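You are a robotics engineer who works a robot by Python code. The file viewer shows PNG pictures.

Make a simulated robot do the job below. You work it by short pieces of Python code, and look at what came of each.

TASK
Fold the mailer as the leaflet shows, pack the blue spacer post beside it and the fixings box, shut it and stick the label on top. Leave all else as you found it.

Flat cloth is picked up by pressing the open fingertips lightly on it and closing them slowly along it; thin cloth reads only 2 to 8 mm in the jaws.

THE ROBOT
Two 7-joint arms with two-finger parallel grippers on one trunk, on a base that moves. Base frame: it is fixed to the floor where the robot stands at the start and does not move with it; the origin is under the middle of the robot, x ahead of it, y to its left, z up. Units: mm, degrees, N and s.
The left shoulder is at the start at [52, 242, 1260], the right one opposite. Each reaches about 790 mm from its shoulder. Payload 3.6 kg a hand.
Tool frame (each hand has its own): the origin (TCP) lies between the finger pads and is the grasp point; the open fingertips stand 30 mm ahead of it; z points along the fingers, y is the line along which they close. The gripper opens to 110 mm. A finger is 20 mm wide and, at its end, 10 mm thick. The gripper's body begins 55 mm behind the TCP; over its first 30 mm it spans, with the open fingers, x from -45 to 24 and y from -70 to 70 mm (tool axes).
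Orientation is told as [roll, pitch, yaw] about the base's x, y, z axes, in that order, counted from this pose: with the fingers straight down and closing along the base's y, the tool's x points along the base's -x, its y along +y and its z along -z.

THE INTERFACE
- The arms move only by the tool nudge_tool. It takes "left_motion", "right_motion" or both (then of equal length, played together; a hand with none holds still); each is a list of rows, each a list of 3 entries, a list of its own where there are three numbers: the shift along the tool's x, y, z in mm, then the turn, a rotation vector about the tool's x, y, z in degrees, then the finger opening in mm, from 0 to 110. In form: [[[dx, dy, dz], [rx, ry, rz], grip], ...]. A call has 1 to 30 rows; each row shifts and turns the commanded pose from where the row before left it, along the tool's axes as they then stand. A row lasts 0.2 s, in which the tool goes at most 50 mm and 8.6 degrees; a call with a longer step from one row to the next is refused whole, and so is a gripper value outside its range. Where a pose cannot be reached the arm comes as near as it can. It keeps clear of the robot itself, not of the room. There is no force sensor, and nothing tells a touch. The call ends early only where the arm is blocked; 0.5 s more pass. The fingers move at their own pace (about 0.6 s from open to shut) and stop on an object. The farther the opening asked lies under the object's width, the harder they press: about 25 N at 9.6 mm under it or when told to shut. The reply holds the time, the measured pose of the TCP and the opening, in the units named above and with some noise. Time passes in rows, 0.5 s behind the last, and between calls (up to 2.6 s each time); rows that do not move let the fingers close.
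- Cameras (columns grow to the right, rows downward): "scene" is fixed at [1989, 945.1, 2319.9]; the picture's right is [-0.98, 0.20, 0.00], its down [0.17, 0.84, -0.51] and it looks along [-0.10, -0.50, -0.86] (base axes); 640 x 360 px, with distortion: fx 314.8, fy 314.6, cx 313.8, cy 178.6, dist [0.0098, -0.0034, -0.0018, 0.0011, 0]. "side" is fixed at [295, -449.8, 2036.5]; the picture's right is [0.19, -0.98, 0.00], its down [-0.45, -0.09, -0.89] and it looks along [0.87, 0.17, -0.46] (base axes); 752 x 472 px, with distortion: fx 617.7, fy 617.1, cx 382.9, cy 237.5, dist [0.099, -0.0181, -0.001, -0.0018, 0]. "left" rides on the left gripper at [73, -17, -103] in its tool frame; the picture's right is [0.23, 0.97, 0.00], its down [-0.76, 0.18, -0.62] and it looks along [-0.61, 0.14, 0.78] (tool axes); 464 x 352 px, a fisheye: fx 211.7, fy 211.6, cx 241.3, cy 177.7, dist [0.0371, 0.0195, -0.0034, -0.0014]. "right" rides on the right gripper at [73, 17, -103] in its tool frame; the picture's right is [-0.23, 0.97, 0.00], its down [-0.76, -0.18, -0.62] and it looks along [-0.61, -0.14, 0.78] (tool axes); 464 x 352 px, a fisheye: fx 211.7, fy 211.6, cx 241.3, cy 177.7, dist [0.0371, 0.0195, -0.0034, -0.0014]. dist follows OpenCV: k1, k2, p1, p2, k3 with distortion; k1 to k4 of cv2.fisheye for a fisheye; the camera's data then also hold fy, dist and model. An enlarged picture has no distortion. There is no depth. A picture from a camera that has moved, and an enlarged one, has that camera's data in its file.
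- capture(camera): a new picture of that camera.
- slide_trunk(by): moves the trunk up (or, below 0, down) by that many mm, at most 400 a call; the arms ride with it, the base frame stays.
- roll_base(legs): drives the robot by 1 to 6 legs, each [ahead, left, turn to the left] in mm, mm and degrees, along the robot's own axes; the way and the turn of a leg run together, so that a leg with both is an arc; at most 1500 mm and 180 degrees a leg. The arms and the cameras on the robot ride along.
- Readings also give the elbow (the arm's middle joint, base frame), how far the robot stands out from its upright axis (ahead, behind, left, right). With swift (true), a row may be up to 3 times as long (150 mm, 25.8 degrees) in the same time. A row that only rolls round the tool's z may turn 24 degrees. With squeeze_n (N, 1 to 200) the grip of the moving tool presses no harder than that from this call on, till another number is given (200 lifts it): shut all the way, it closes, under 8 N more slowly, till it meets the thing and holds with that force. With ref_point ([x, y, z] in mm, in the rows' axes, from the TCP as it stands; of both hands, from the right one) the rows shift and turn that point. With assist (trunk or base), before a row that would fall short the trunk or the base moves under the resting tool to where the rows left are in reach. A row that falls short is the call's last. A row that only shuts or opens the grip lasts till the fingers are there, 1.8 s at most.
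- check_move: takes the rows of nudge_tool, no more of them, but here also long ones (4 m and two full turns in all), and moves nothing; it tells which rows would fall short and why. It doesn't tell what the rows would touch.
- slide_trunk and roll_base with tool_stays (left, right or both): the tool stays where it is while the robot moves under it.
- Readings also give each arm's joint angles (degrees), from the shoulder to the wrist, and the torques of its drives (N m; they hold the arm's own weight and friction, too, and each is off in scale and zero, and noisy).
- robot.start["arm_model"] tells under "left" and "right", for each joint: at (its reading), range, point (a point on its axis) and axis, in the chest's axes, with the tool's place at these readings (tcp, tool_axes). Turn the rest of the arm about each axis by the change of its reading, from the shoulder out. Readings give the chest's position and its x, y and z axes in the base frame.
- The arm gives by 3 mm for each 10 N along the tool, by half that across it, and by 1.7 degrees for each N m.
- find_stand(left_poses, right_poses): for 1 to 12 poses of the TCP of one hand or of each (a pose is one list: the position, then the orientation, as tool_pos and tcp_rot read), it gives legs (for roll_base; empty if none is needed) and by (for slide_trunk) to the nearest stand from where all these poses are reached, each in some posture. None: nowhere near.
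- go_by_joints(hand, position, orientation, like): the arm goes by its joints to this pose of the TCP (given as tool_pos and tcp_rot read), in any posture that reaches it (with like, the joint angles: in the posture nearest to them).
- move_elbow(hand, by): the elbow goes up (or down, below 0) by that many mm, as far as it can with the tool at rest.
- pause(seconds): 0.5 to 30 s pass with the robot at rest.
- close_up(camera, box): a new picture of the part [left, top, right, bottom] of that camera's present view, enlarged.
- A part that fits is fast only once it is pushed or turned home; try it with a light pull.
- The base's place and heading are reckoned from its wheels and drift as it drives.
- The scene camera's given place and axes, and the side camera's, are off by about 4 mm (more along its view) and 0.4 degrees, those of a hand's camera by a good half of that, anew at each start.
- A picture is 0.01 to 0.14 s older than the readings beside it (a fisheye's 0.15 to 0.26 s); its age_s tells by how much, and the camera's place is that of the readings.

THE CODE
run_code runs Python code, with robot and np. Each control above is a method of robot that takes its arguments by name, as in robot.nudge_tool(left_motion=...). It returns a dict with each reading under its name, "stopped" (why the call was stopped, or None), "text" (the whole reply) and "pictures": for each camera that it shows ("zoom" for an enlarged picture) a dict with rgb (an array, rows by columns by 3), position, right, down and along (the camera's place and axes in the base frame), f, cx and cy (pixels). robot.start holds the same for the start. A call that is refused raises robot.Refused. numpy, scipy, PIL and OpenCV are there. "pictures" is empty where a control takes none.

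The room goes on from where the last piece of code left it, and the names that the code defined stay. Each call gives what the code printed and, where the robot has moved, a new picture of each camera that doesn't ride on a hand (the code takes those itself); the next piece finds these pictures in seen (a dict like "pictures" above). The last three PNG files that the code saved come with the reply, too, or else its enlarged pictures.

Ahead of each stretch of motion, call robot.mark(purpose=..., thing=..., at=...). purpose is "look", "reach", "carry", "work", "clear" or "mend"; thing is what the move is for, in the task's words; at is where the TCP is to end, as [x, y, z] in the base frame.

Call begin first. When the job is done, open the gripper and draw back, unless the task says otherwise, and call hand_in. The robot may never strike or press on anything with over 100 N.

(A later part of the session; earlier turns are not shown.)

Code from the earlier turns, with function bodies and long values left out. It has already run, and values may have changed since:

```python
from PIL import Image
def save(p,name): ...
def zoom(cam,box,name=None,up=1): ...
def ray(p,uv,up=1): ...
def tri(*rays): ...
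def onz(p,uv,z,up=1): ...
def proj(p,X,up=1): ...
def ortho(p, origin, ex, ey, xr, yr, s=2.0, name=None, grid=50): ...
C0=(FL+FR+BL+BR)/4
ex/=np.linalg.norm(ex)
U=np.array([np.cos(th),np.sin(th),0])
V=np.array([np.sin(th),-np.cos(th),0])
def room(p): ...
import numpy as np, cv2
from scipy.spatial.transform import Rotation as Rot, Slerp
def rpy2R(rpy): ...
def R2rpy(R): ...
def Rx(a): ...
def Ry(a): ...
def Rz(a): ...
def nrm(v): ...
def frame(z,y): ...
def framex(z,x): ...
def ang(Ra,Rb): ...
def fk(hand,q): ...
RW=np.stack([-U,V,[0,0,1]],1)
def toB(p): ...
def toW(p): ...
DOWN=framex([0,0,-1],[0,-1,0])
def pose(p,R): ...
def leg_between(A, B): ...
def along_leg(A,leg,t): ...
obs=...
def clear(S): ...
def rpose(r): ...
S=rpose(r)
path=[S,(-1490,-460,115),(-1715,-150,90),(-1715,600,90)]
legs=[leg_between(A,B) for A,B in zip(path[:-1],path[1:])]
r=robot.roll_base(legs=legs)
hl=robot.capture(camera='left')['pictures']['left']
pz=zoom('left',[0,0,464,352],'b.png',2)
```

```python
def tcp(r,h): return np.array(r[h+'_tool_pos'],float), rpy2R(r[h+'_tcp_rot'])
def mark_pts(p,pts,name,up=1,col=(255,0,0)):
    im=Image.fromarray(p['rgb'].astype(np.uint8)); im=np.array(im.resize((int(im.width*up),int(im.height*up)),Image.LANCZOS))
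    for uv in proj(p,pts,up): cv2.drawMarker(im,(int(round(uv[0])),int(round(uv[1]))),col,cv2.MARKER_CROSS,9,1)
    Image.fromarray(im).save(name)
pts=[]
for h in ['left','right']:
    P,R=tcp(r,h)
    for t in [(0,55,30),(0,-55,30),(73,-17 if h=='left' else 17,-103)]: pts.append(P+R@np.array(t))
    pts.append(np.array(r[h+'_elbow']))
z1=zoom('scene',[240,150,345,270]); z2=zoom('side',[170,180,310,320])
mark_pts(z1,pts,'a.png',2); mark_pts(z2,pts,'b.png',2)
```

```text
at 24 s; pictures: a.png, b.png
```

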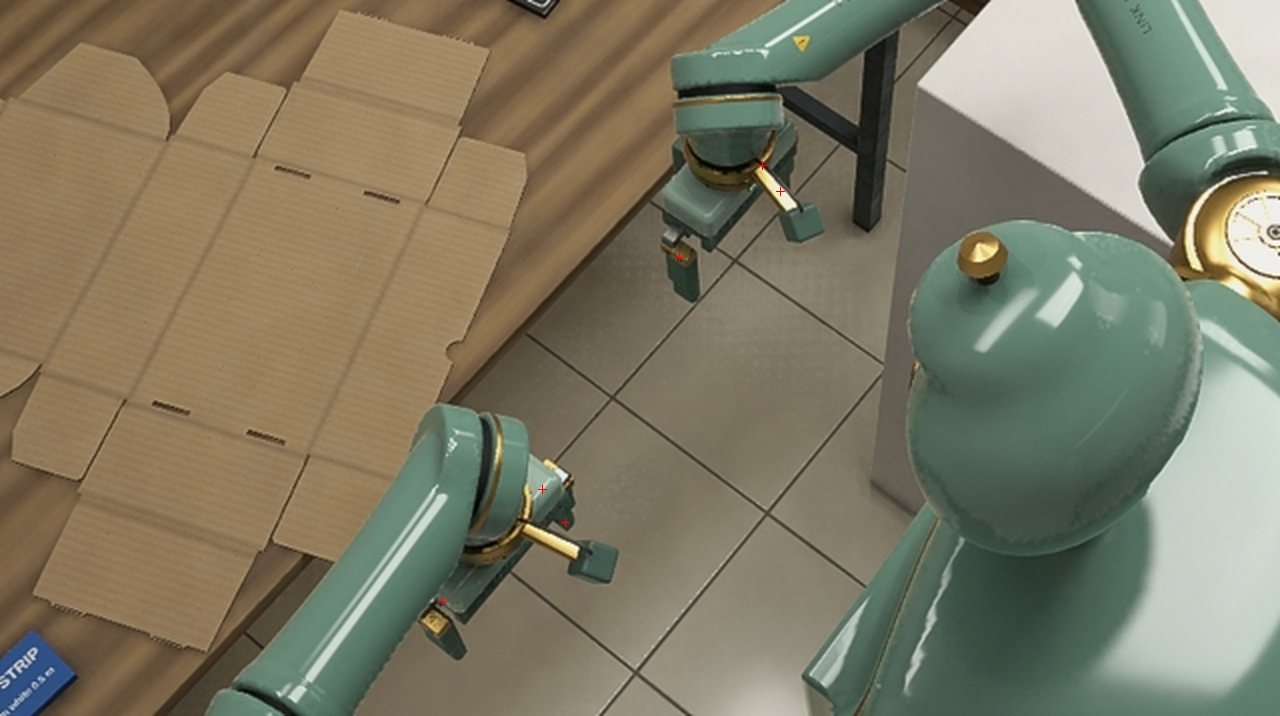

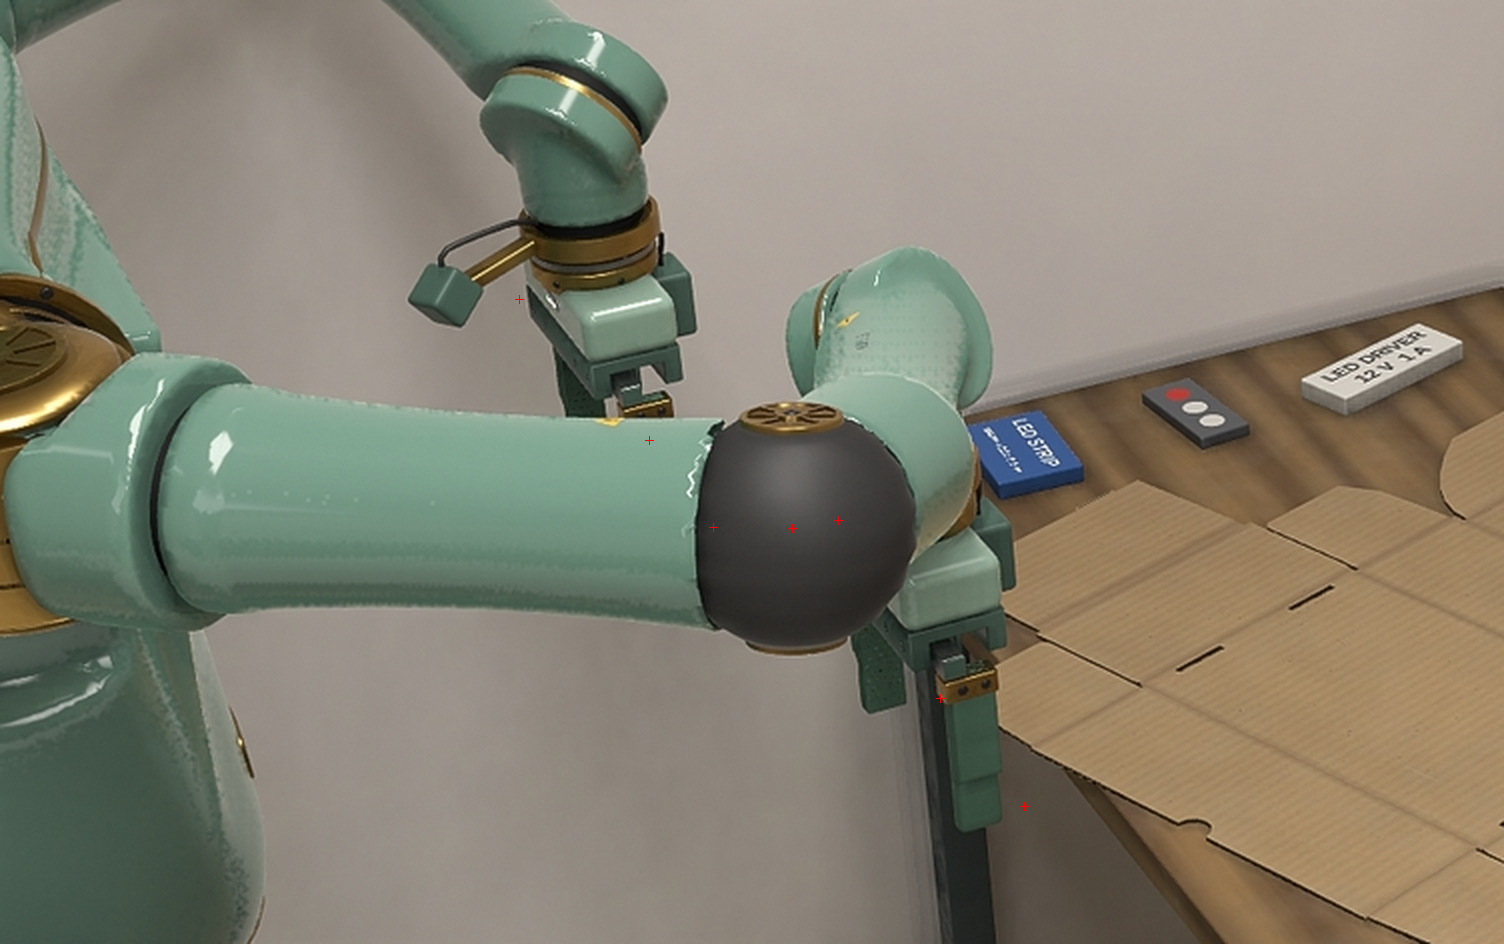

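```python
a=tri(ray(z1,(692,297),2),ray(z2,(884,708),2)); print(toW(a[0]),a[1],toW(pts[4]))
b=tri(ray(z1,(594,562),2),ray(z2,(445,294),2)); print(toW(b[0]),b[1],toW(pts[2]))
P,R=tcp(r,'left'); print(toW(onz(z1,(459,655),P[2]-30,2)), toW(P+R@np.array([0,62,30])))
P,R=tcp(r,'right'); print(toW(onz(z2,(977,826),P[2]-30,2)), toW(P+R@np.array([0,-65,30])))
sd=seen['side']; sc=seen['scene']
print(toW(tri(ray(sd,(119,111)),ray(sc,(350,192)))[0]))
pz=zoom('side',[10,100,200,410])
ortho(pz,toB([-1712,0,0]),V,[0,0,1],(250,1000),(550,1650),0.9,'a.png',grid=50);
```

```text
[-1628.2  1039.6   966.1] [2.5, 2.5] [-1610.7  1064.7   975. ]
[-1875.6   914.3  1115.8] [0.7, 0.7] [-1865.3   948.7  1109.1]
[-1959.1   984.8   976. ] [-1944.4  1021.3   976. ]
[-1496.2  1040.    975. ] [-1490.7  1064.7   975. ]
[-1743.3   744.6  1552.8]
at 24 s; pictures: a.png
```

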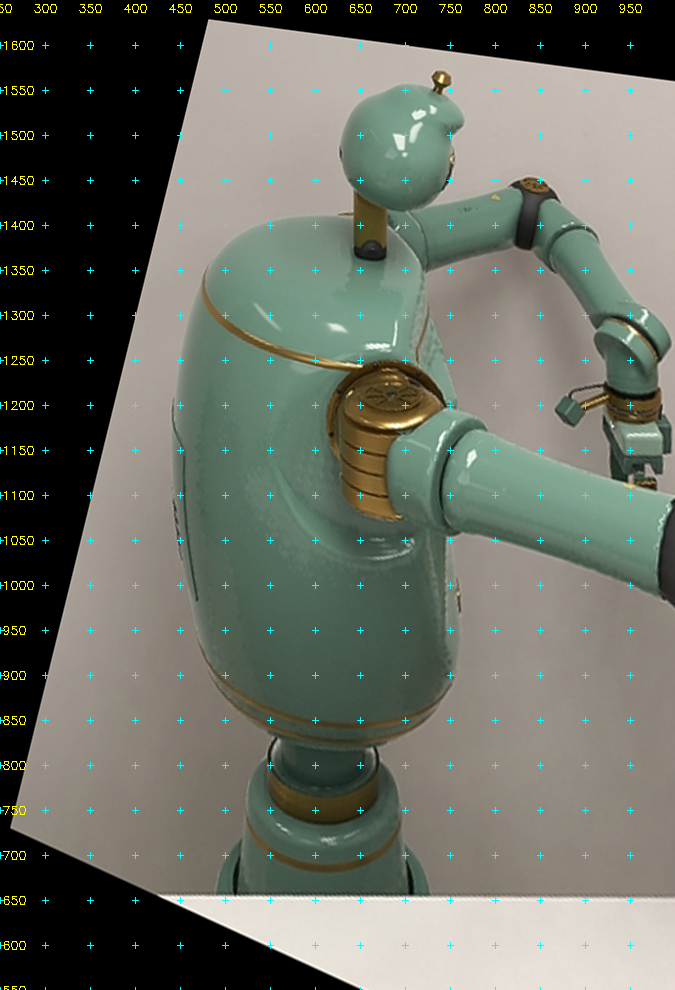

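```python
S=rpose(r); Sreal=(S[0]-1,S[1]-30,S[2]+1.3)
r=robot.roll_base(legs=[leg_between(Sreal,(-1705,875,90))])
print(rpose(r), r['stopped'])
r=robot.slide_trunk(by=-80)
print(r['text'])
hl=robot.capture(camera='left')['pictures']['left']; hr=robot.capture(camera='right')['pictures']['right']
im=np.hstack([hl['rgb'],hr['rgb']]); Image.fromarray(im.astype(np.uint8)).resize((1856,704),Image.LANCZOS).save('a.png')
```

```text
(np.float64(-1691.4203545878129), np.float64(908.0539598977789), 88.6) None
time_s: 29.6
left_tool_pos: [2234.6, 201.0, 929.1]
left_tcp_rot: [0.0, 0.0, -50.8]
left_width: 109.9
left_joint angles: [104.4, 39.5, -108.5, 124.7, -121.4, 89.7, -121.3]
left_joint torques: [12.32, -0.31, 5.61, -0.05, -0.05, -0.04, -0.06]
left_elbow: [2411.0, 413.7, 1193.4]
right_tool_pos: [2007.5, -38.4, 926.0]
right_tcp_rot: [0.1, -0.1, -50.9]
right_width: 109.9
right_joint angles: [103.3, 44.5, -107.5, 117.1, -120.3, 90.3, -134.1]
right_joint torques: [12.87, -0.92, 6.66, -0.31, -0.18, -0.06, -0.03]
right_elbow: [1738.5, -114.6, 1189.4]
trunk travel left (down, up): [-295.0, 468.0]
robot x, y, heading: [1875.8, 408.1, -50.9]
stands out: [487.0, 313.0, 488.0, 510.0]
chest position: [1913.0, 366.3, 1181.3]
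chest axes: [[0.6243, -0.7661, -0.1525], [0.7752, 0.6317, 0.0], [0.0963, -0.1182, 0.9883]]
at 30 s; pictures: scene, side, a.png
```

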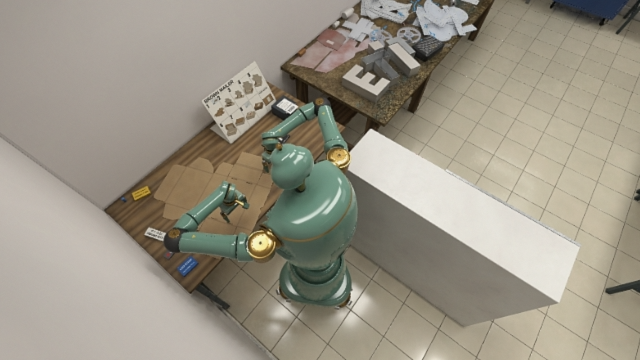

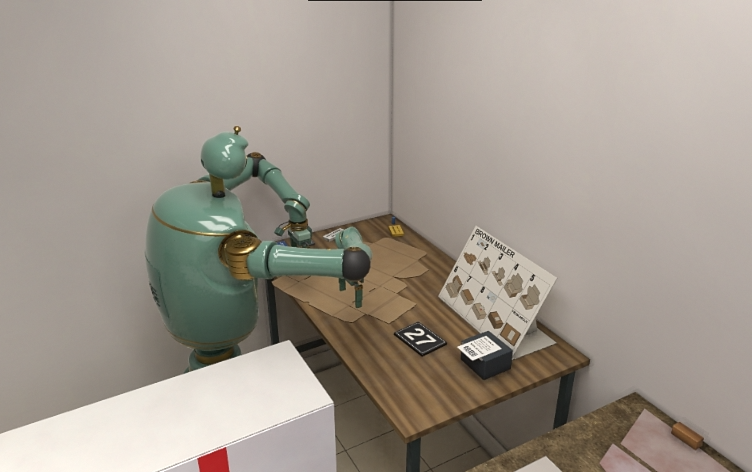

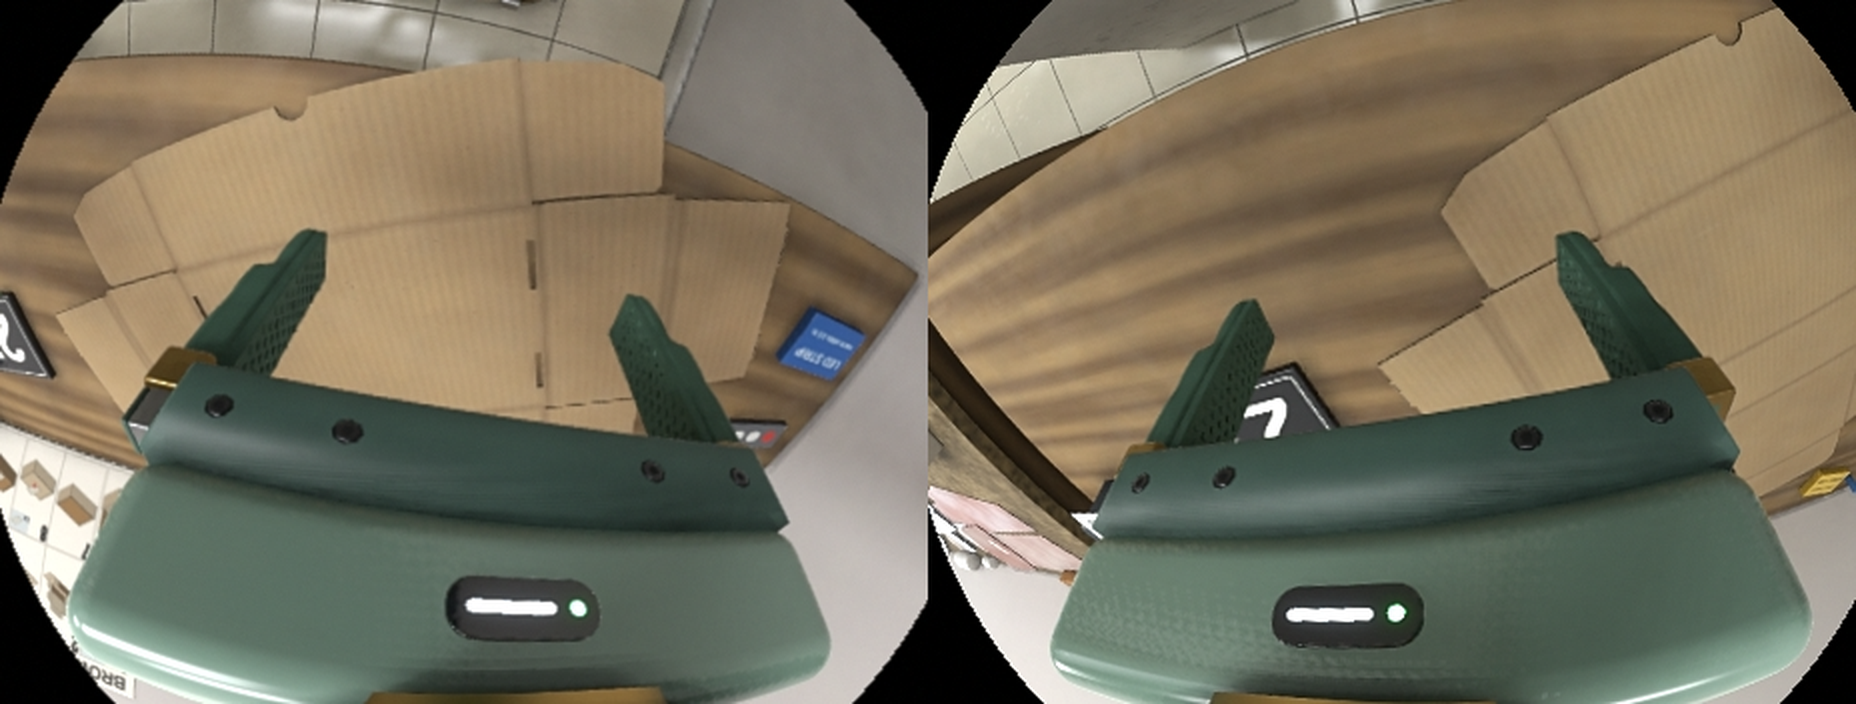

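```python
lib=r'''
def mirror(o): return [(-x,y) for x,y in o]
def rect(x0,x1,y0,y1): return [(x0,y0),(x1,y0),(x1,y1),(x0,y1)]
PAN={}
def addp(n,par,pt,ax,outl): PAN[n]=(par,np.array(list(pt)+[1.5]),np.array(list(ax)+[0.]),np.array([(x,y,3.) for x,y in outl]))
addp('base',None,(0,0),(1,0),rect(-133,133,-87,87))
addp('front','base',(0,-87),(-1,0),[(-131,-87),(-131,-175.3),(-11,-175.3),(-8,-167),(0,-164),(8,-167),(11,-175.3),(131,-175.3),(131,-87)])
addp('back','base',(0,87),(1,0),rect(-131,131,87,175.5))
addp('lid','back',(0,175.8),(1,0),rect(-122.5,122.5,175.8,344.7))
addp('tuck','lid',(0,344.7),(1,0),[(-118,344.7),(-118,408),(-112,421),(-100,426.3),(100,426.3),(112,421),(118,408),(118,344.7)])
ear=[(131,91),(213.5,91),(213.5,157),(188,169),(131,173.5)]
wing=[(122.5,178),(135,180),(150,187),(167,200),(185,222),(202.2,250),(202.2,311),(122.5,338)]
for s,n in [(1,'R'),(-1,'L')]:
    f=(lambda o:o) if s==1 else mirror
    addp('earB'+n,'back',(131*s,0),(0,-s),f(ear))
    addp('earF'+n,'front',(131*s,0),(0,-s),f([(x,-y) for x,y in ear]))
    addp('wing'+n,'lid',(122.5*s,0),(0,-s),f(wing))
    addp('side'+n,'base',(133*s,0),(0,-s),f(rect(133,221.5,-88.3,88.3)))
    addp('top'+n,'side'+n,(221.5*s,0),(0,-s),f(rect(221.5,229.5,-84,84)))
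    addp('in'+n,'top'+n,(229.5*s,0),(0,-s),f([(229.5,-84),(316,-81.5),(316,81.5),(229.5,84)]))
def panT(n,A):
    par,pt,ax,o=PAN[n]
    if par is None: return np.eye(3),np.zeros(3)
    R,t=panT(par,A); Ri=Rot.from_rotvec(ax*np.radians(A.get(n,0))).as_matrix()
    return R@Ri, R@(pt-Ri@pt)+t
def ppt(n,xy,A,z=3.):
    R,t=panT(n,A); return R@np.array([xy[0],xy[1],z])+t
'''
open('lib1.py','w').write(lib); exec(lib)
from scipy.optimize import least_squares
obsL=[((-131,-89),(533,203)),((131,-89),(176,270)),((-221.5,-88.3),(674,195)),((-316,-81.5),(789,204)),((316,-81.5),(57,313)),((-131,-175.3),(519,58)),((131,-175.3),(132,162)),((-131,89),(545,407))]
obsR=[((131,-89),(1599-928,237)),((131,-175.3),(1547-928,117)),((316,-81.5),(1378-928,365)),((213.5,-157),(1441-928,211)),((221.5,-88.3),(1482-928,297))]
def res(v,sets):
    out=[]
    for p,ob in sets:
        for xy,uv in ob:
            X=toB(np.array(v[:3])+Rz(v[3])@np.array([xy[0],xy[1],3.]))
            out+=list(proj(p,X,2)[0]-uv)
    return np.array(out)
for sets in [[(hl,obsL)],[(hr,obsR)],[(hl,obsL),(hr,obsR)]]:
    s=least_squares(res,[-1790,1430,770,20],args=(sets,)); print(s.x,np.round(s.fun,0))
print(toW(C0),np.degrees(np.arctan2(toW(ex)[1],toW(ex)[0])))
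```

```text
[-1764.2  1425.2   778.1    19.2] [-1.  0.  3. -2. -1.  0.  3. -0.  0. -0. -1. -0. -0. -0. -0.  2.]
[-1769.3  1427.9   776.9    19. ] [ 1. -1. -0.  1. -1. -2. -0.  1.  1.  1.]
[-1766.8  1425.4   778.2    19.4] [ 3.  1.  6. -1.  2.  1.  6. -0.  2.  1.  2.  1.  2.  1.  3.  2. -2. -1. -6. -0. -4.  0. -5.  2. -3.  2.]
[-1792.1  1401.    773. ] 20.13516605853892
at 30 s; pictures: none, as the robot has not moved
```

```python
lib=r'''
OT=np.array([-1705.,1261.,770.])
CAL={'yaw':0.9,'t':np.zeros(3)}
def Rcal(): return Rz(CAL['yaw'])@RW.T
def b2t(p): return Rcal()@np.array(p,float)+CAL['t']
def t2b(p): return Rcal().T@(np.array(p,float)-CAL['t'])
FIX={'scene':(np.eye(3),np.zeros(3)),'side':(np.eye(3),np.zeros(3))}
def picT(p,cam):
    q=dict(p)
    if cam in ('left','right'):
        R=Rcal(); q['position']=b2t(p['position'])
    else:
        dR,dt=FIX[cam]; R=dR@RW.T; q['position']=RW.T@np.array(p['position'])-OT+dt
    for k in ('right','down','along'): q[k]=R@np.array(p[k])
    q['cam']=cam
    return q
def cap(cam): return picT(robot.capture(camera=cam)['pictures'][cam],cam)
def zm(cam,box): return picT(robot.close_up(camera=cam,box=[int(round(b)) for b in box])['pictures']['zoom'],cam)
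def zat(cam,X,rad):
    p=picT(robot.start['pictures'][cam],cam) if cam in FIX else cap(cam)
    uv=proj(p,X)[0]; d=rad*p['f']/np.linalg.norm(np.array(X)-p['position']); H,Wd=p['rgb'].shape[:2]
    return zm(cam,[max(0,uv[0]-d),max(0,uv[1]-d*H/Wd),min(Wd,uv[0]+d),min(H,uv[1]+d*H/Wd)])
HN={'L':'left','R':'right'}
def meas(r,h): return b2t(r[HN[h]+'_tool_pos']), Rcal()@rpy2R(r[HN[h]+'_tcp_rot'])
CMD={}
def sync(r,hs='LR'):
    for h in hs:
        P,R=meas(r,h); g=CMD[h][2] if h in CMD else 110.
        CMD[h]=(P,R,g)
def at(pt,R,g,loc=(0,0,30)): return (np.array(pt,float)-R@np.array(loc,float),R,float(g))
def tip(ps,loc=(0,0,30)): return ps[0]+ps[1]@np.array(loc,float)
def lowest(R,g):
    # height of the fingertips' lowest point over the TCP
    pts=np.array([[x,s*y,28.5] for x in(-8.5,8.5) for s in(-1,1) for y in(g/2+1.5,g/2+8.5)])
    return (pts@R.T)[:,2].min()-1.5
def interp(A,B,t,loc=(0,0,30)):
    R=A[1]@Rot.from_rotvec(Rot.from_matrix(A[1].T@B[1]).as_rotvec()*t).as_matrix()
    return at(tip(A,loc)*(1-t)+tip(B,loc)*t,R,A[2]*(1-t)+B[2]*t,loc)
def seg(A,B,v=35,w=7.5,n=None,loc=(0,0,30)):
    if n is None:
        n=max(1,int(np.ceil(max(np.linalg.norm(A[0]-B[0])/v,np.linalg.norm(tip(A,loc)-tip(B,loc))/v,ang(A[1],B[1])/w))))
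    return [interp(A,B,(i+1)/n,loc) for i in range(n)]
def chain(A,*ws,v=35,w=7.5):
    out=[]
    for B in ws: out+=seg(A,B,v,w); A=B
    return out
def curve(A,*ws,v=35,w=7.5,n=None,loc=(0,0,30)):
    # smooth path through the waypoints (tip point), evenly timed
    from scipy.interpolate import PchipInterpolator
    K=[A]+list(ws); s=[0]
    for a,b in zip(K[:-1],K[1:]): s.append(s[-1]+max(1e-3,np.linalg.norm(a[0]-b[0])/v,np.linalg.norm(tip(a,loc)-tip(b,loc))/v,ang(a[1],b[1])/w))
    f=PchipInterpolator(s,np.array([tip(k,loc) for k in K])); sl=Slerp(s,Rot.from_matrix([k[1] for k in K]))
    n=n or max(1,int(np.ceil(s[-1])))
    return [at(f(t),sl(t).as_matrix(),np.interp(t,s,[k[2] for k in K]),loc) for t in np.linspace(0,s[-1],n+1)[1:].clip(0,s[-1])]
def rows(start,ps):
    out=[];A=start
    for B in ps:
        out.append([(A[1].T@(B[0]-A[0])).tolist(),np.degrees(Rot.from_matrix(A[1].T@B[1]).as_rotvec()).tolist(),float(np.clip(B[2],0,110))]);A=B
    return out
def pad(L,R):
    n=max(len(L or []),len(R or []))
    return {h:(p+[p[-1]]*(n-len(p))) for h,p in (('L',L),('R',R)) if p},n
def chk(L=None,R=None,show=True):
    D,n=pad(L,R); k=int(np.ceil(n/30)); idx=list(range(n-1,-1,-k))[::-1]
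    c=robot.check_move(**{HN[h]+'_motion':rows(CMD[h],[p[i] for i in idx]) for h,p in D.items()})
    if show: print('check(%d rows):'%n,c['text'])
    return c
LOG=[]
def rep(r):
    for h in 'LR':
        P,R=meas(r,h); C=CMD[h]
        print(h,'tip',P+R[:,2]*30,'err',P-C[0],'rot',np.degrees(Rot.from_matrix(R@C[1].T).as_rotvec()),'w',r[HN[h]+'_width'],'elb',b2t(r[HN[h]+'_elbow']).round(),'q',np.round(r[HN[h]+'_joint angles']).astype(int).tolist())
def go(L=None,R=None,quiet=False,**kw):
    global last
    D,n=pad(L,R); k=int(np.ceil(n/30)); m=int(np.ceil(n/k))
    for i in range(0,n,m):
        r=robot.nudge_tool(**{HN[h]+'_motion':rows(CMD[h],p[i:i+m]) for h,p in D.items()},**kw)
        last=r; LOG.append(r['text'])
        for h,p in D.items(): CMD[h]=p[i:i+m][-1]
        if r['stopped']:
            print('STOPPED',r['stopped']); rep(r); raise RuntimeError('stopped')
    if not quiet: rep(r)
    return r
def mk(purpose,thing,ps): robot.mark(purpose=purpose,thing=thing,at=t2b(ps[0] if isinstance(ps,tuple) else ps).round(1).tolist())
def force(r,h):
    # static joint torques turned into a force at the TCP (includes the arm's weight)
    P,R,pts,axs=fk(HN[h],r[HN[h]+'_joint angles']); Rc=Rcal()@np.array(r['chest axes']).T
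    J=np.array([np.cross(a,P-p)/1000 for a,p in zip(axs,pts)])
    return Rc@np.linalg.lstsq(J[:4],np.array(r[HN[h]+'_joint torques'])[:4],rcond=None)[0]
BOX={'t':np.array([-87.1,140.,0.]),'yaw':20.1,'A':{}}
def bx(p): return BOX['t']+Rz(BOX['yaw'])@np.array(p,float)
def xb(p): return Rz(-BOX['yaw'])@(np.array(p,float)-BOX['t'])
def bR(R): return Rz(BOX['yaw'])@R
def draw(p,up=1,wire=True,pts=None,only=None,A=None):
    im=Image.fromarray(p['rgb'].astype(np.uint8)); im=np.array(im.resize((int(im.width*up),int(im.height*up)),Image.LANCZOS))
    if wire:
        for n in (only or PAN):
            R,t=panT(n,BOX['A'] if A is None else A); o=PAN[n][3]; o=np.vstack([o,o[:1]])
            X=np.vstack([np.linspace(a,b,10) for a,b in zip(o[:-1],o[1:])]); X=np.array([bx(R@x+t) for x in X])
            ok=(X-p['position'])@p['along']>5; uv=proj(p,X,up)
            for i in range(len(X)-1):
                if ok[i] and ok[i+1] and np.abs(uv[i:i+2]).max()<5000: cv2.line(im,tuple((uv[i]*8).astype(int).tolist()),tuple((uv[i+1]*8).astype(int).tolist()),(0,255,255),1,cv2.LINE_AA,3)
    if pts is not None:
        for uv in proj(p,pts,up): cv2.drawMarker(im,(int(round(uv[0])),int(round(uv[1]))),(255,0,0),cv2.MARKER_CROSS,9,1)
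    return im
def show(name,*ims):
    H=max(i.shape[0] for i in ims); Image.fromarray(np.hstack([np.pad(i,((0,H-i.shape[0]),(0,0),(0,0))) for i in ims])).save(name)
def ftips(r,h):
    P,R=meas(r,h); w=r[HN[h]+'_width']
    return [P+R@np.array([x,s*w/2,30]) for s in(-1,1) for x in(-10,10)]
'''
open('lib2.py','w').write(lib); exec(lib)
CAL['t']=BOX['t']-Rz(0.9)@np.array([-1766.7,1426.3,777.8])
last=r; sync(r); rep(r); print(force(r,'L'),force(r,'R'))
def press(xy,R,g,depth,z0=3.):
    # fingertips' middle over xy, lowest point 'depth' under z0
    P=np.array([xy[0],xy[1],0.])-R[:,2]*30; P[2]=z0-depth-lowest(R,g); return (P,R,float(g))
def pinL(t,yaw,depth,tilt=25,xy=(-40,15),g=110):
    c=np.array(t)+Rz(yaw)@np.array([xy[0],xy[1],0]); return press(c[:2],Rz(yaw)@Rx(tilt)@DOWN,g,depth)
t0=BOX['t'].copy()
Lp=curve(CMD['L'],pinL(t0,20.1,-30),pinL(t0,20.1,-6))
drag=[pinL(t0*(1-s),20.1*(1-s),2) for s in np.linspace(0,1,11)[1:]]
chk(L=Lp+drag+[pinL([0,0,0],0,2,tilt=a) for a in(30,35,40)])
def wingR(pt,phi,tilt,g=110):
    R=Ry(phi)@Rx(tilt)@DOWN
    return at(pt,R,g,(0,-g/2,30))
print(wingR([205,265,0],6,15))
chk(R=curve(CMD['R'],wingR([215,265,40],6,15),wingR([205,265,0],6,15),wingR([190,265,40],45,15)))
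```

```text
L tip [-148.1   11.1  121.3] err [0. 0. 0.] rot [0. 0. 0.] w 109.9 elb [-420.  -40.  416.] q [104, 40, -108, 125, -121, 90, -121]
R tip [179.4  50.9 118.2] err [0. 0. 0.] rot [0. 0. 0.] w 109.9 elb [435. -62. 412.] q [103, 44, -108, 117, -120, 90, -134]
[-3.9  0.9 32.1] [ 0.5  1.8 29.9]
check(19 rows): every row is in reach
(array([153.3, 257.2,  34.6]), array([[-0. , -1. , -0.1],
       [-1. ,  0. ,  0.3],
       [-0.3,  0.1, -1. ]]), 110.0)
check(13 rows): right hand would fall short: row 12, 13 (row 12: joint 7 at its end (1 is at the shoulder); short by 16.0 mm and 6.0 degrees; another posture of the arm reaches the last pose; with assist the robot looks for a place from which the rows are in reach)
at 30 s; pictures: scene, side
```

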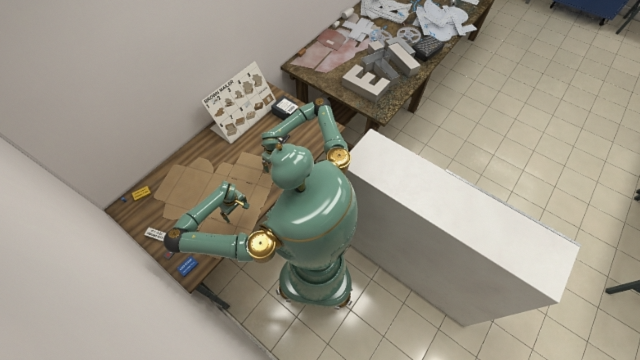

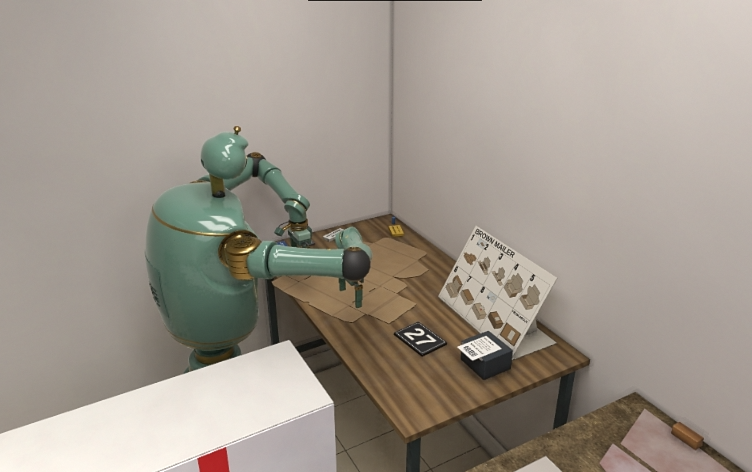

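```python
def roll(a): return DOWN@Rz(a)
def wingR(pt,phi,tilt,g=110):
    R=Ry(phi)@Rx(tilt)@roll(180)
    return at(pt,R,g,(0,g/2,30))
Lp=curve(CMD['L'],pinL(t0,20.1,-30),pinL(t0,20.1,-6),v=28)+[pinL(t0,20.1,d) for d in(-2,1,2.5)]
Rfull=curve(CMD['R'],at([190,130,110],Rx(7)@roll(90),110),wingR([222,262,60],6,17))
print(len(Lp),len(Rfull))
chk(R=Rfull+chain(Rfull[-1],wingR([205,262,0],6,17),wingR([190,262,40],50,15)))
mk('reach','the mailer',Lp[-1])
n1=len(Lp)
r=go(L=Lp,R=Rfull[:n1]); print(force(r,'L'))
hl=cap('left'); show('a.png',draw(hl,2.5,pts=ftips(r,'L')))
```

```text
10 25
check(33 rows): every row is in reach
L tip [-129.   141.2    9.6] err [0.9 0.6 5.3] rot [0.6 0.2 0.2] w 109.7 elb [-341.   -6.  346.] q [91, 23, -117, 100, -155, 84, -90]
R tip [190.6 112.2 110.4] err [ 0.7  0.5 -2. ] rot [-0.3 -0.2 -0. ] w 109.9 elb [433. -61. 378.] q [94, 44, -97, 107, -129, 93, -70]
[-3.3 -5.9 18.2]
at 32 s; pictures: scene, side, a.png
```

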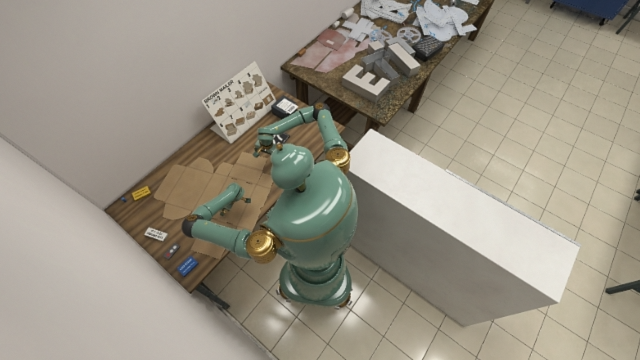

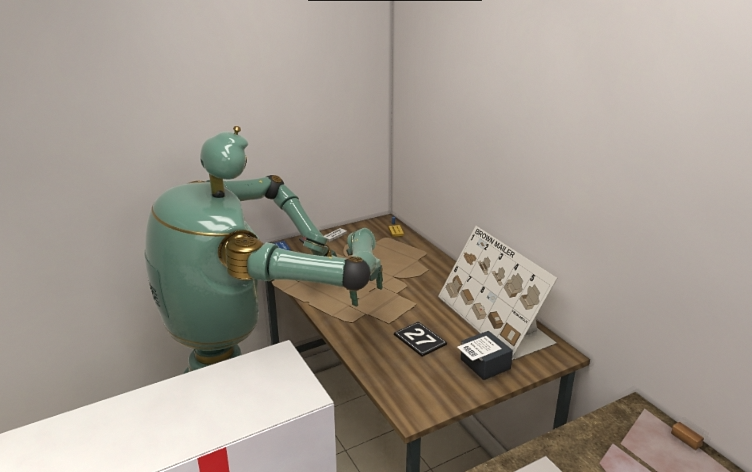

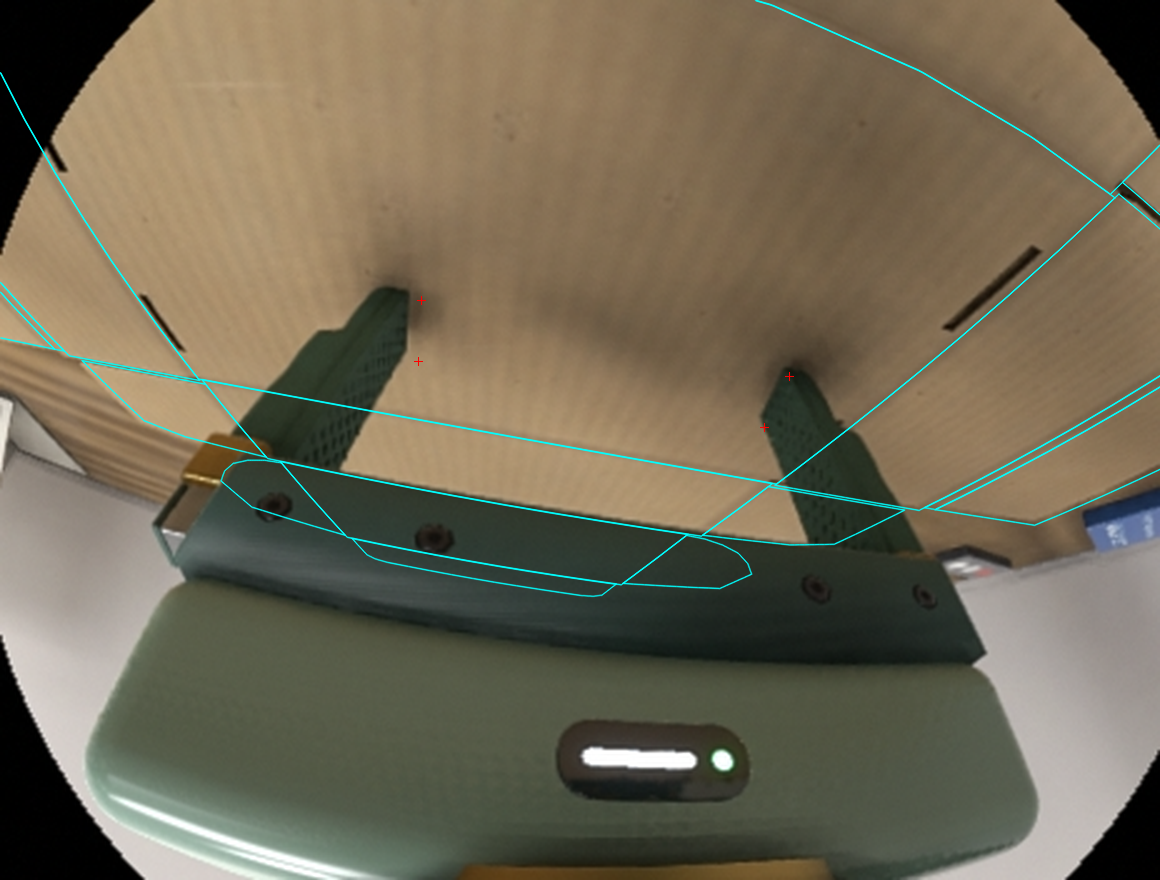

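```python
def shiftcal(d):
    d=np.array(d,float); CAL['t']=CAL['t']+d
    for h in CMD: CMD[h]=(CMD[h][0]+d,CMD[h][1],CMD[h][2])
shiftcal([0,0,-2.9])
ss=np.linspace(0,1,16)[1:]; ss=ss*ss*(3-2*ss)*0.6+ss*0.4
drag=[pinL([t0[0]*(1-s**1.4),t0[1]*(1-s),0],20.1*(1-s),4,tilt=25) for s in ss]
Rp=curve(CMD['R'],wingR([222,262,60],6,17),n=15)
mk('work','the mailer',drag[-1])
r=go(L=drag,R=Rp); print(force(r,'L'))
BOX['t']=np.zeros(3); BOX['yaw']=0
hl=cap('left'); hr=cap('right')
show('a.png',draw(hl,1.8),draw(hr,1.8,pts=ftips(r,'R')))
zc=zat('scene',[0,120,0],420); show('b.png',draw(zc,1.8))
```

```text
L tip [-40.2  16.1   5.8] err [-0.   0.6  2.9] rot [0.9 0.1 0.6] w 110.0 elb [-275.    7.  349.] q [92, 10, -125, 118, -165, 91, -81]
R tip [168.5 262.3  61.7] err [ 1.2  0.4 -4. ] rot [-0.2 -0.1  0.1] w 109.9 elb [361. -36. 295.] q [76, 28, -75, 72, -141, 84, 19]
[-4.3 -8.6 19.4]
at 36 s; pictures: scene, side, a.png, b.png
```

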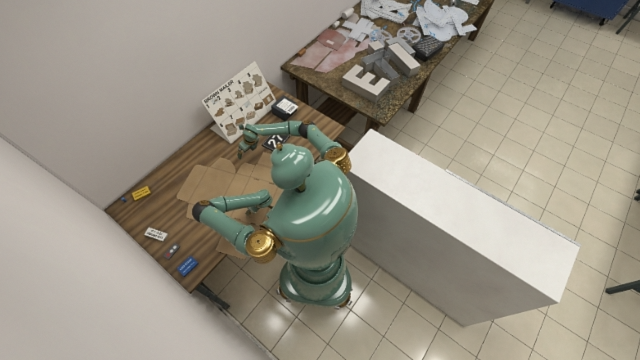

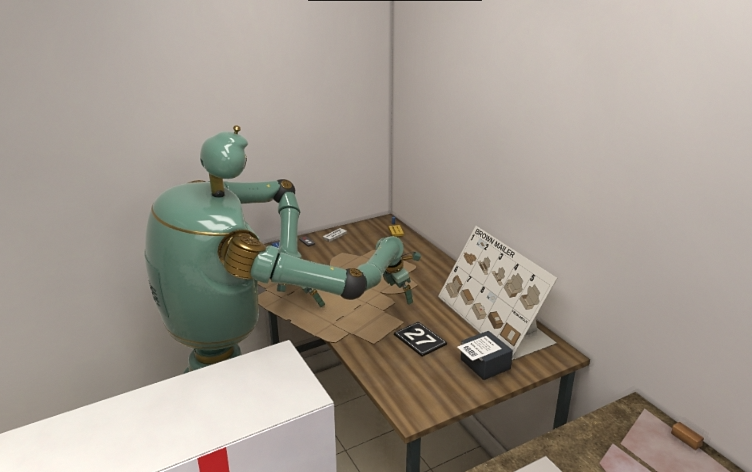

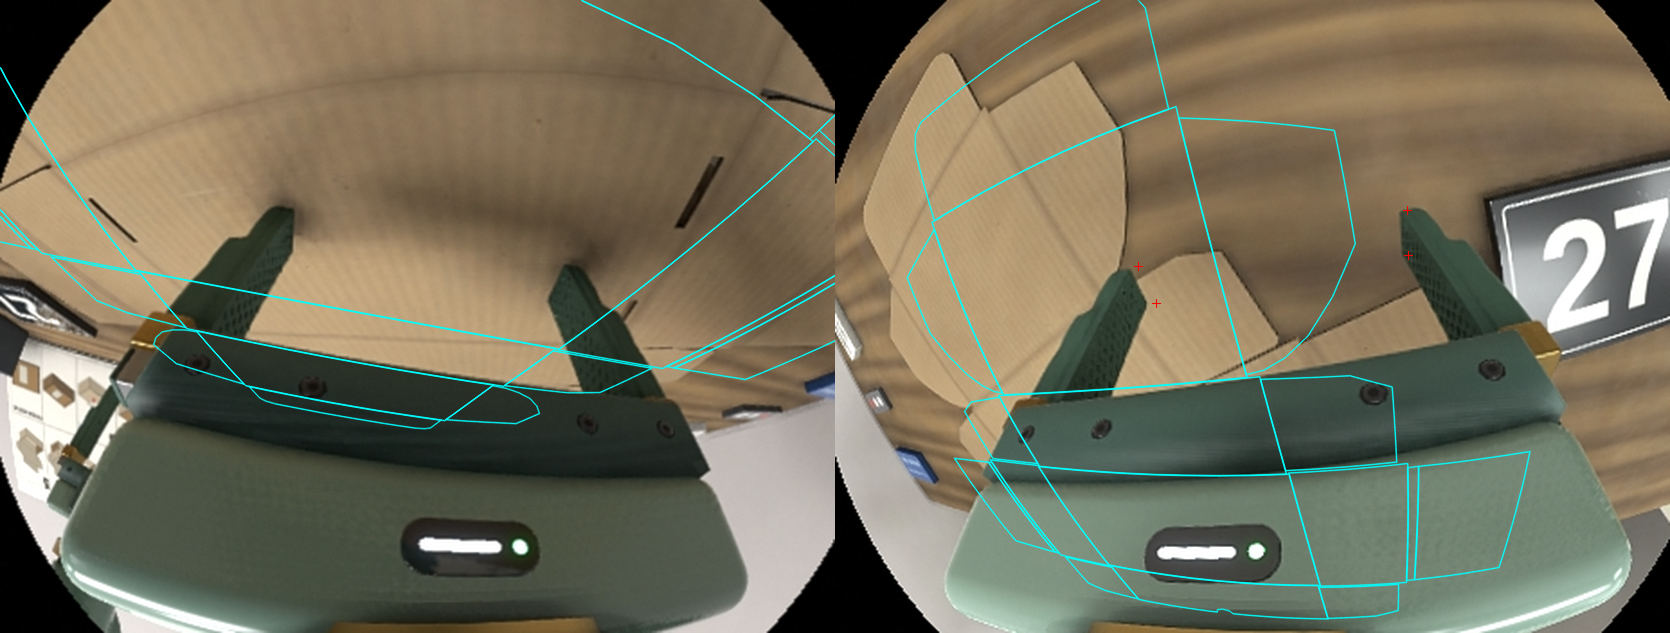

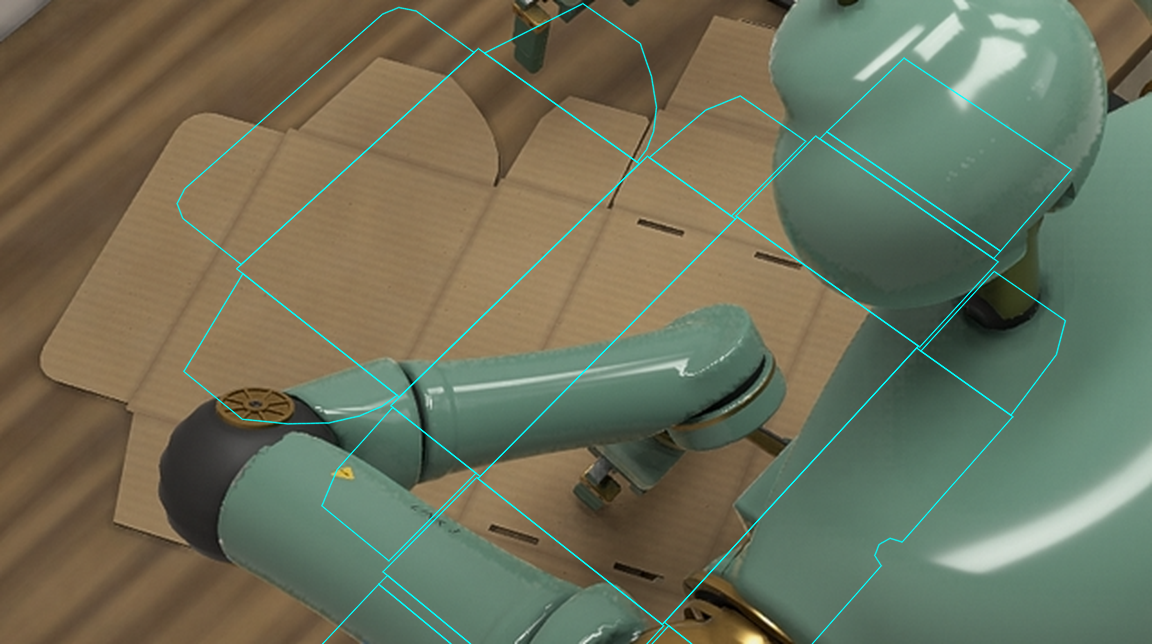

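```python
def fitbox(sets,z=False,A=None,x0=None):
    A=BOX['A'] if A is None else A
    def f(v):
        out=[]
        for p,up,ob in sets:
            for o in ob:
                X=ppt(o[0],o[1],A) if isinstance(o[0],str) else np.array([o[0][0],o[0][1],3.])
                X=np.array([v[0],v[1],v[3] if z else 0])+Rz(v[2])@X
                out+=list((proj(p,X,up)[0]-o[-1])/up*np.linalg.norm(X-p['position'])/p['f'])
        return np.array(out)
    s=least_squares(f,x0 or [BOX['t'][0],BOX['t'][1],BOX['yaw']]+([0] if z else [])); print('fit',s.x,'res mm',s.fun); return s.x
v1=fitbox([(zc,1.8,[((202.2,311),(379,58)),((-202.2,311),(114,523)),((131,89),(610,208)),((122.5,344.7),(289,128)),((316,81.5),(715,16))])])
v2=fitbox([(hr,1.8,[((202.2,311),(1074-835,61)),((122.5,344.7),(988-835,107)),((213.5,157),(1221-835,252)),((316,81.5),(1416-835,290)),((221.5,88.3),(1297-835,338))])],z=True)
v3=fitbox([(hl,1.8,[((-131,-89),(762,93)),((131,-89),(50,167)),((-127.7,-64),(717,157)),((-127.7,-28),(681,227)),((127.7,-64),(90,199)),((127.7,-28),(136,241))])],z=True)
print(last['text'])
```

```text
fit [-12.4  37.1  20.1] res mm [-0.1 -0.9  0.3 -0.3 -0.9  0.8  1.3  1.  -0.7 -0.3]
fit [-31.3  39.   18.6 -10.7] res mm [ 2.9  1.8  0.5 -0.2 -2.7  1.1  7.5 -3.5 -7.5  1.6]
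fit [-12.2  39.5  20.   -1.7] res mm [-0.2 -0.8  0.6 -0.9  0.7 -0.1 -0.6  1.  -0.2  0.1 -0.2  0.9]
time_s: 35.6
left_tool_pos: [2146.1, 138.4, 813.5]
left_tcp_rot: [0.1, -25.9, -49.8]
left_width: 110.0
left_joint angles: [92.5, 9.7, -124.6, 117.7, -164.8, 90.7, -81.3]
left_joint torques: [4.03, -2.26, 1.2, 3.76, 1.26, -1.16, -0.19]
left_elbow: [2330.3, 285.0, 1129.4]
right_tool_pos: [2142.9, -189.6, 871.0]
right_tcp_rot: [-6.2, 16.7, 127.9]
right_width: 109.9
right_joint angles: [76.1, 28.2, -75.2, 72.3, -141.3, 84.2, 19.3]
right_joint torques: [17.42, -0.07, 7.47, 2.05, -0.09, -0.24, 0.0]
right_elbow: [1812.1, -87.2, 1075.8]
left joints allow a turn about the tool's z of: [120.0, -250.0]
right joints allow a turn about the tool's z of: [160.0, -200.0]
trunk travel left (down, up): [-295.0, 468.0]
robot x, y, heading: [1875.9, 408.1, -50.9]
stands out: [694.0, 313.0, 343.0, 438.0]
chest position: [1913.2, 367.0, 1182.9]
chest axes: [[0.6245, -0.7663, -0.1514], [0.7752, 0.6318, -0.0002], [0.0958, -0.1172, 0.9885]]
at 36 s; pictures: none, as the robot has not moved
```

```python
BOX['t']=np.array([-12.3,38.3,0]); BOX['yaw']=20.1
hr=cap('right')
zs=zat('side',bx([150,80,0]),300)
show('a.png',draw(hr,2.5,pts=ftips(last,'R')))
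show('b.png',draw(zs,2,wire=False,pts=ftips(last,'R')+ftips(last,'L')+[bx(list(q)+[3]) for q in [(202.2,311),(213.5,157),(213.5,91),(316,81.5),(316,-81.5),(213.5,-157),(131,-175.3),(131,89)]]))
```

```text
at 36 s; pictures: a.png, b.png
```

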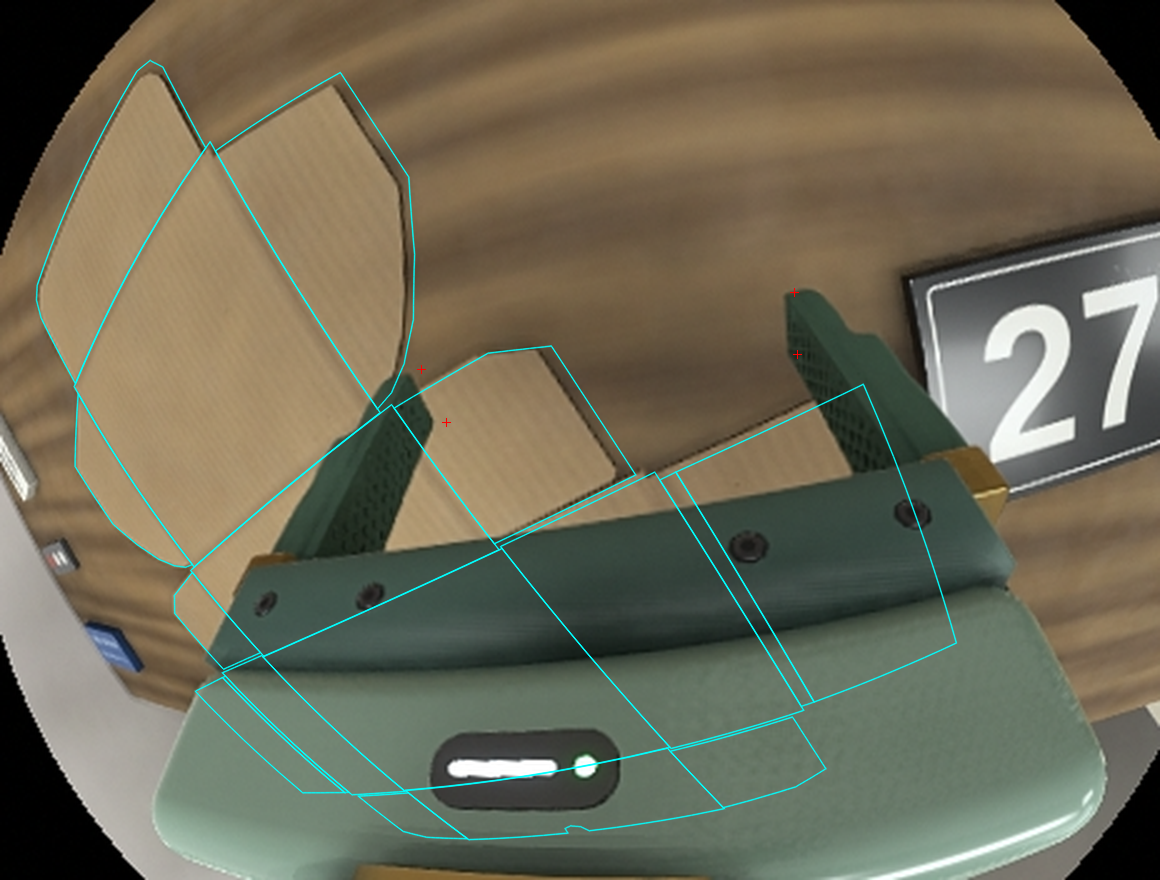

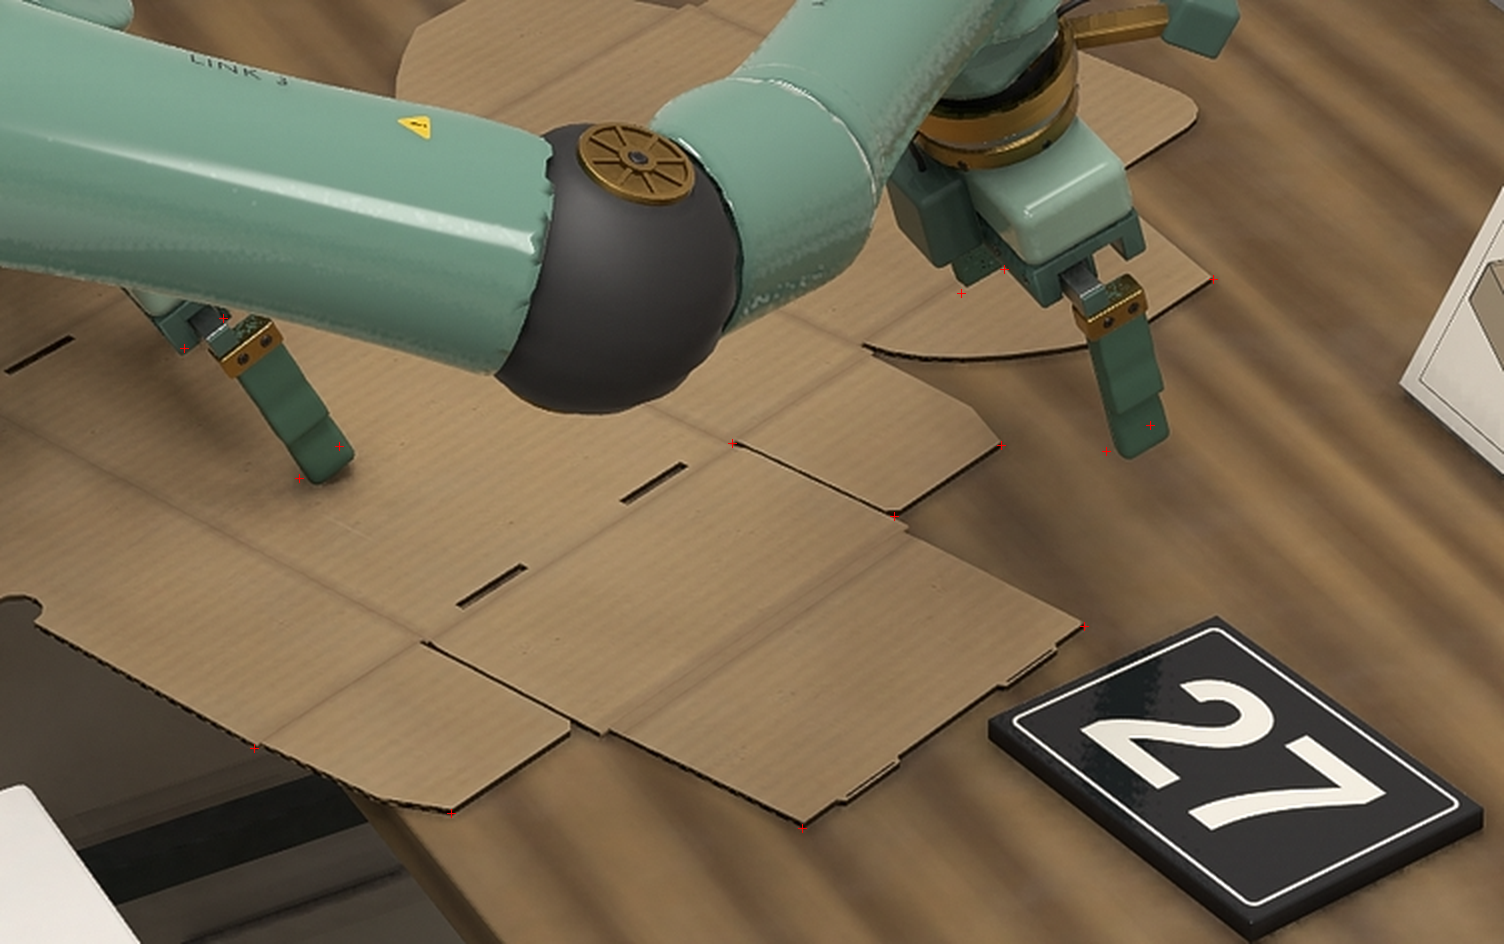

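```python
def fingerwire(r,h):
    P,R=meas(r,h); w=r[HN[h]+'_width']; segs=[]
    for s in(-1,1):
        c=lambda x,y,z: P+R@np.array([x,s*(w/2+y),z])
        segs+=[(c(-10,0,30),c(10,0,30)),(c(10,0,30),c(10,10,30)),(c(10,0,30),c(10,0,-30)),(c(-10,0,30),c(-10,0,-30)),(c(10,10,30),c(10,10,10))]
    return segs
def drawsegs(im,p,segs,up=1,col=(255,0,0)):
    for a,b in segs:
        uv=proj(p,np.linspace(a,b,8),up)
        for i in range(7): cv2.line(im,tuple((uv[i]*8).astype(int).tolist()),tuple((uv[i+1]*8).astype(int).tolist()),col,1,cv2.LINE_AA,3)
    return im
ZF={}
for h,box in (('L',[120,80,350,220]),('R',[125,80,355,220])):
    p=zm(HN[h],box); ZF[h]=p
    im=draw(p,3,wire=False); im=np.clip(im.astype(float)*1.5,0,255).astype(np.uint8)
    show(h+'.png',drawsegs(im,p,fingerwire(last,h),3)[250:850])
```

```text
at 36 s; pictures: L.png, R.png
```

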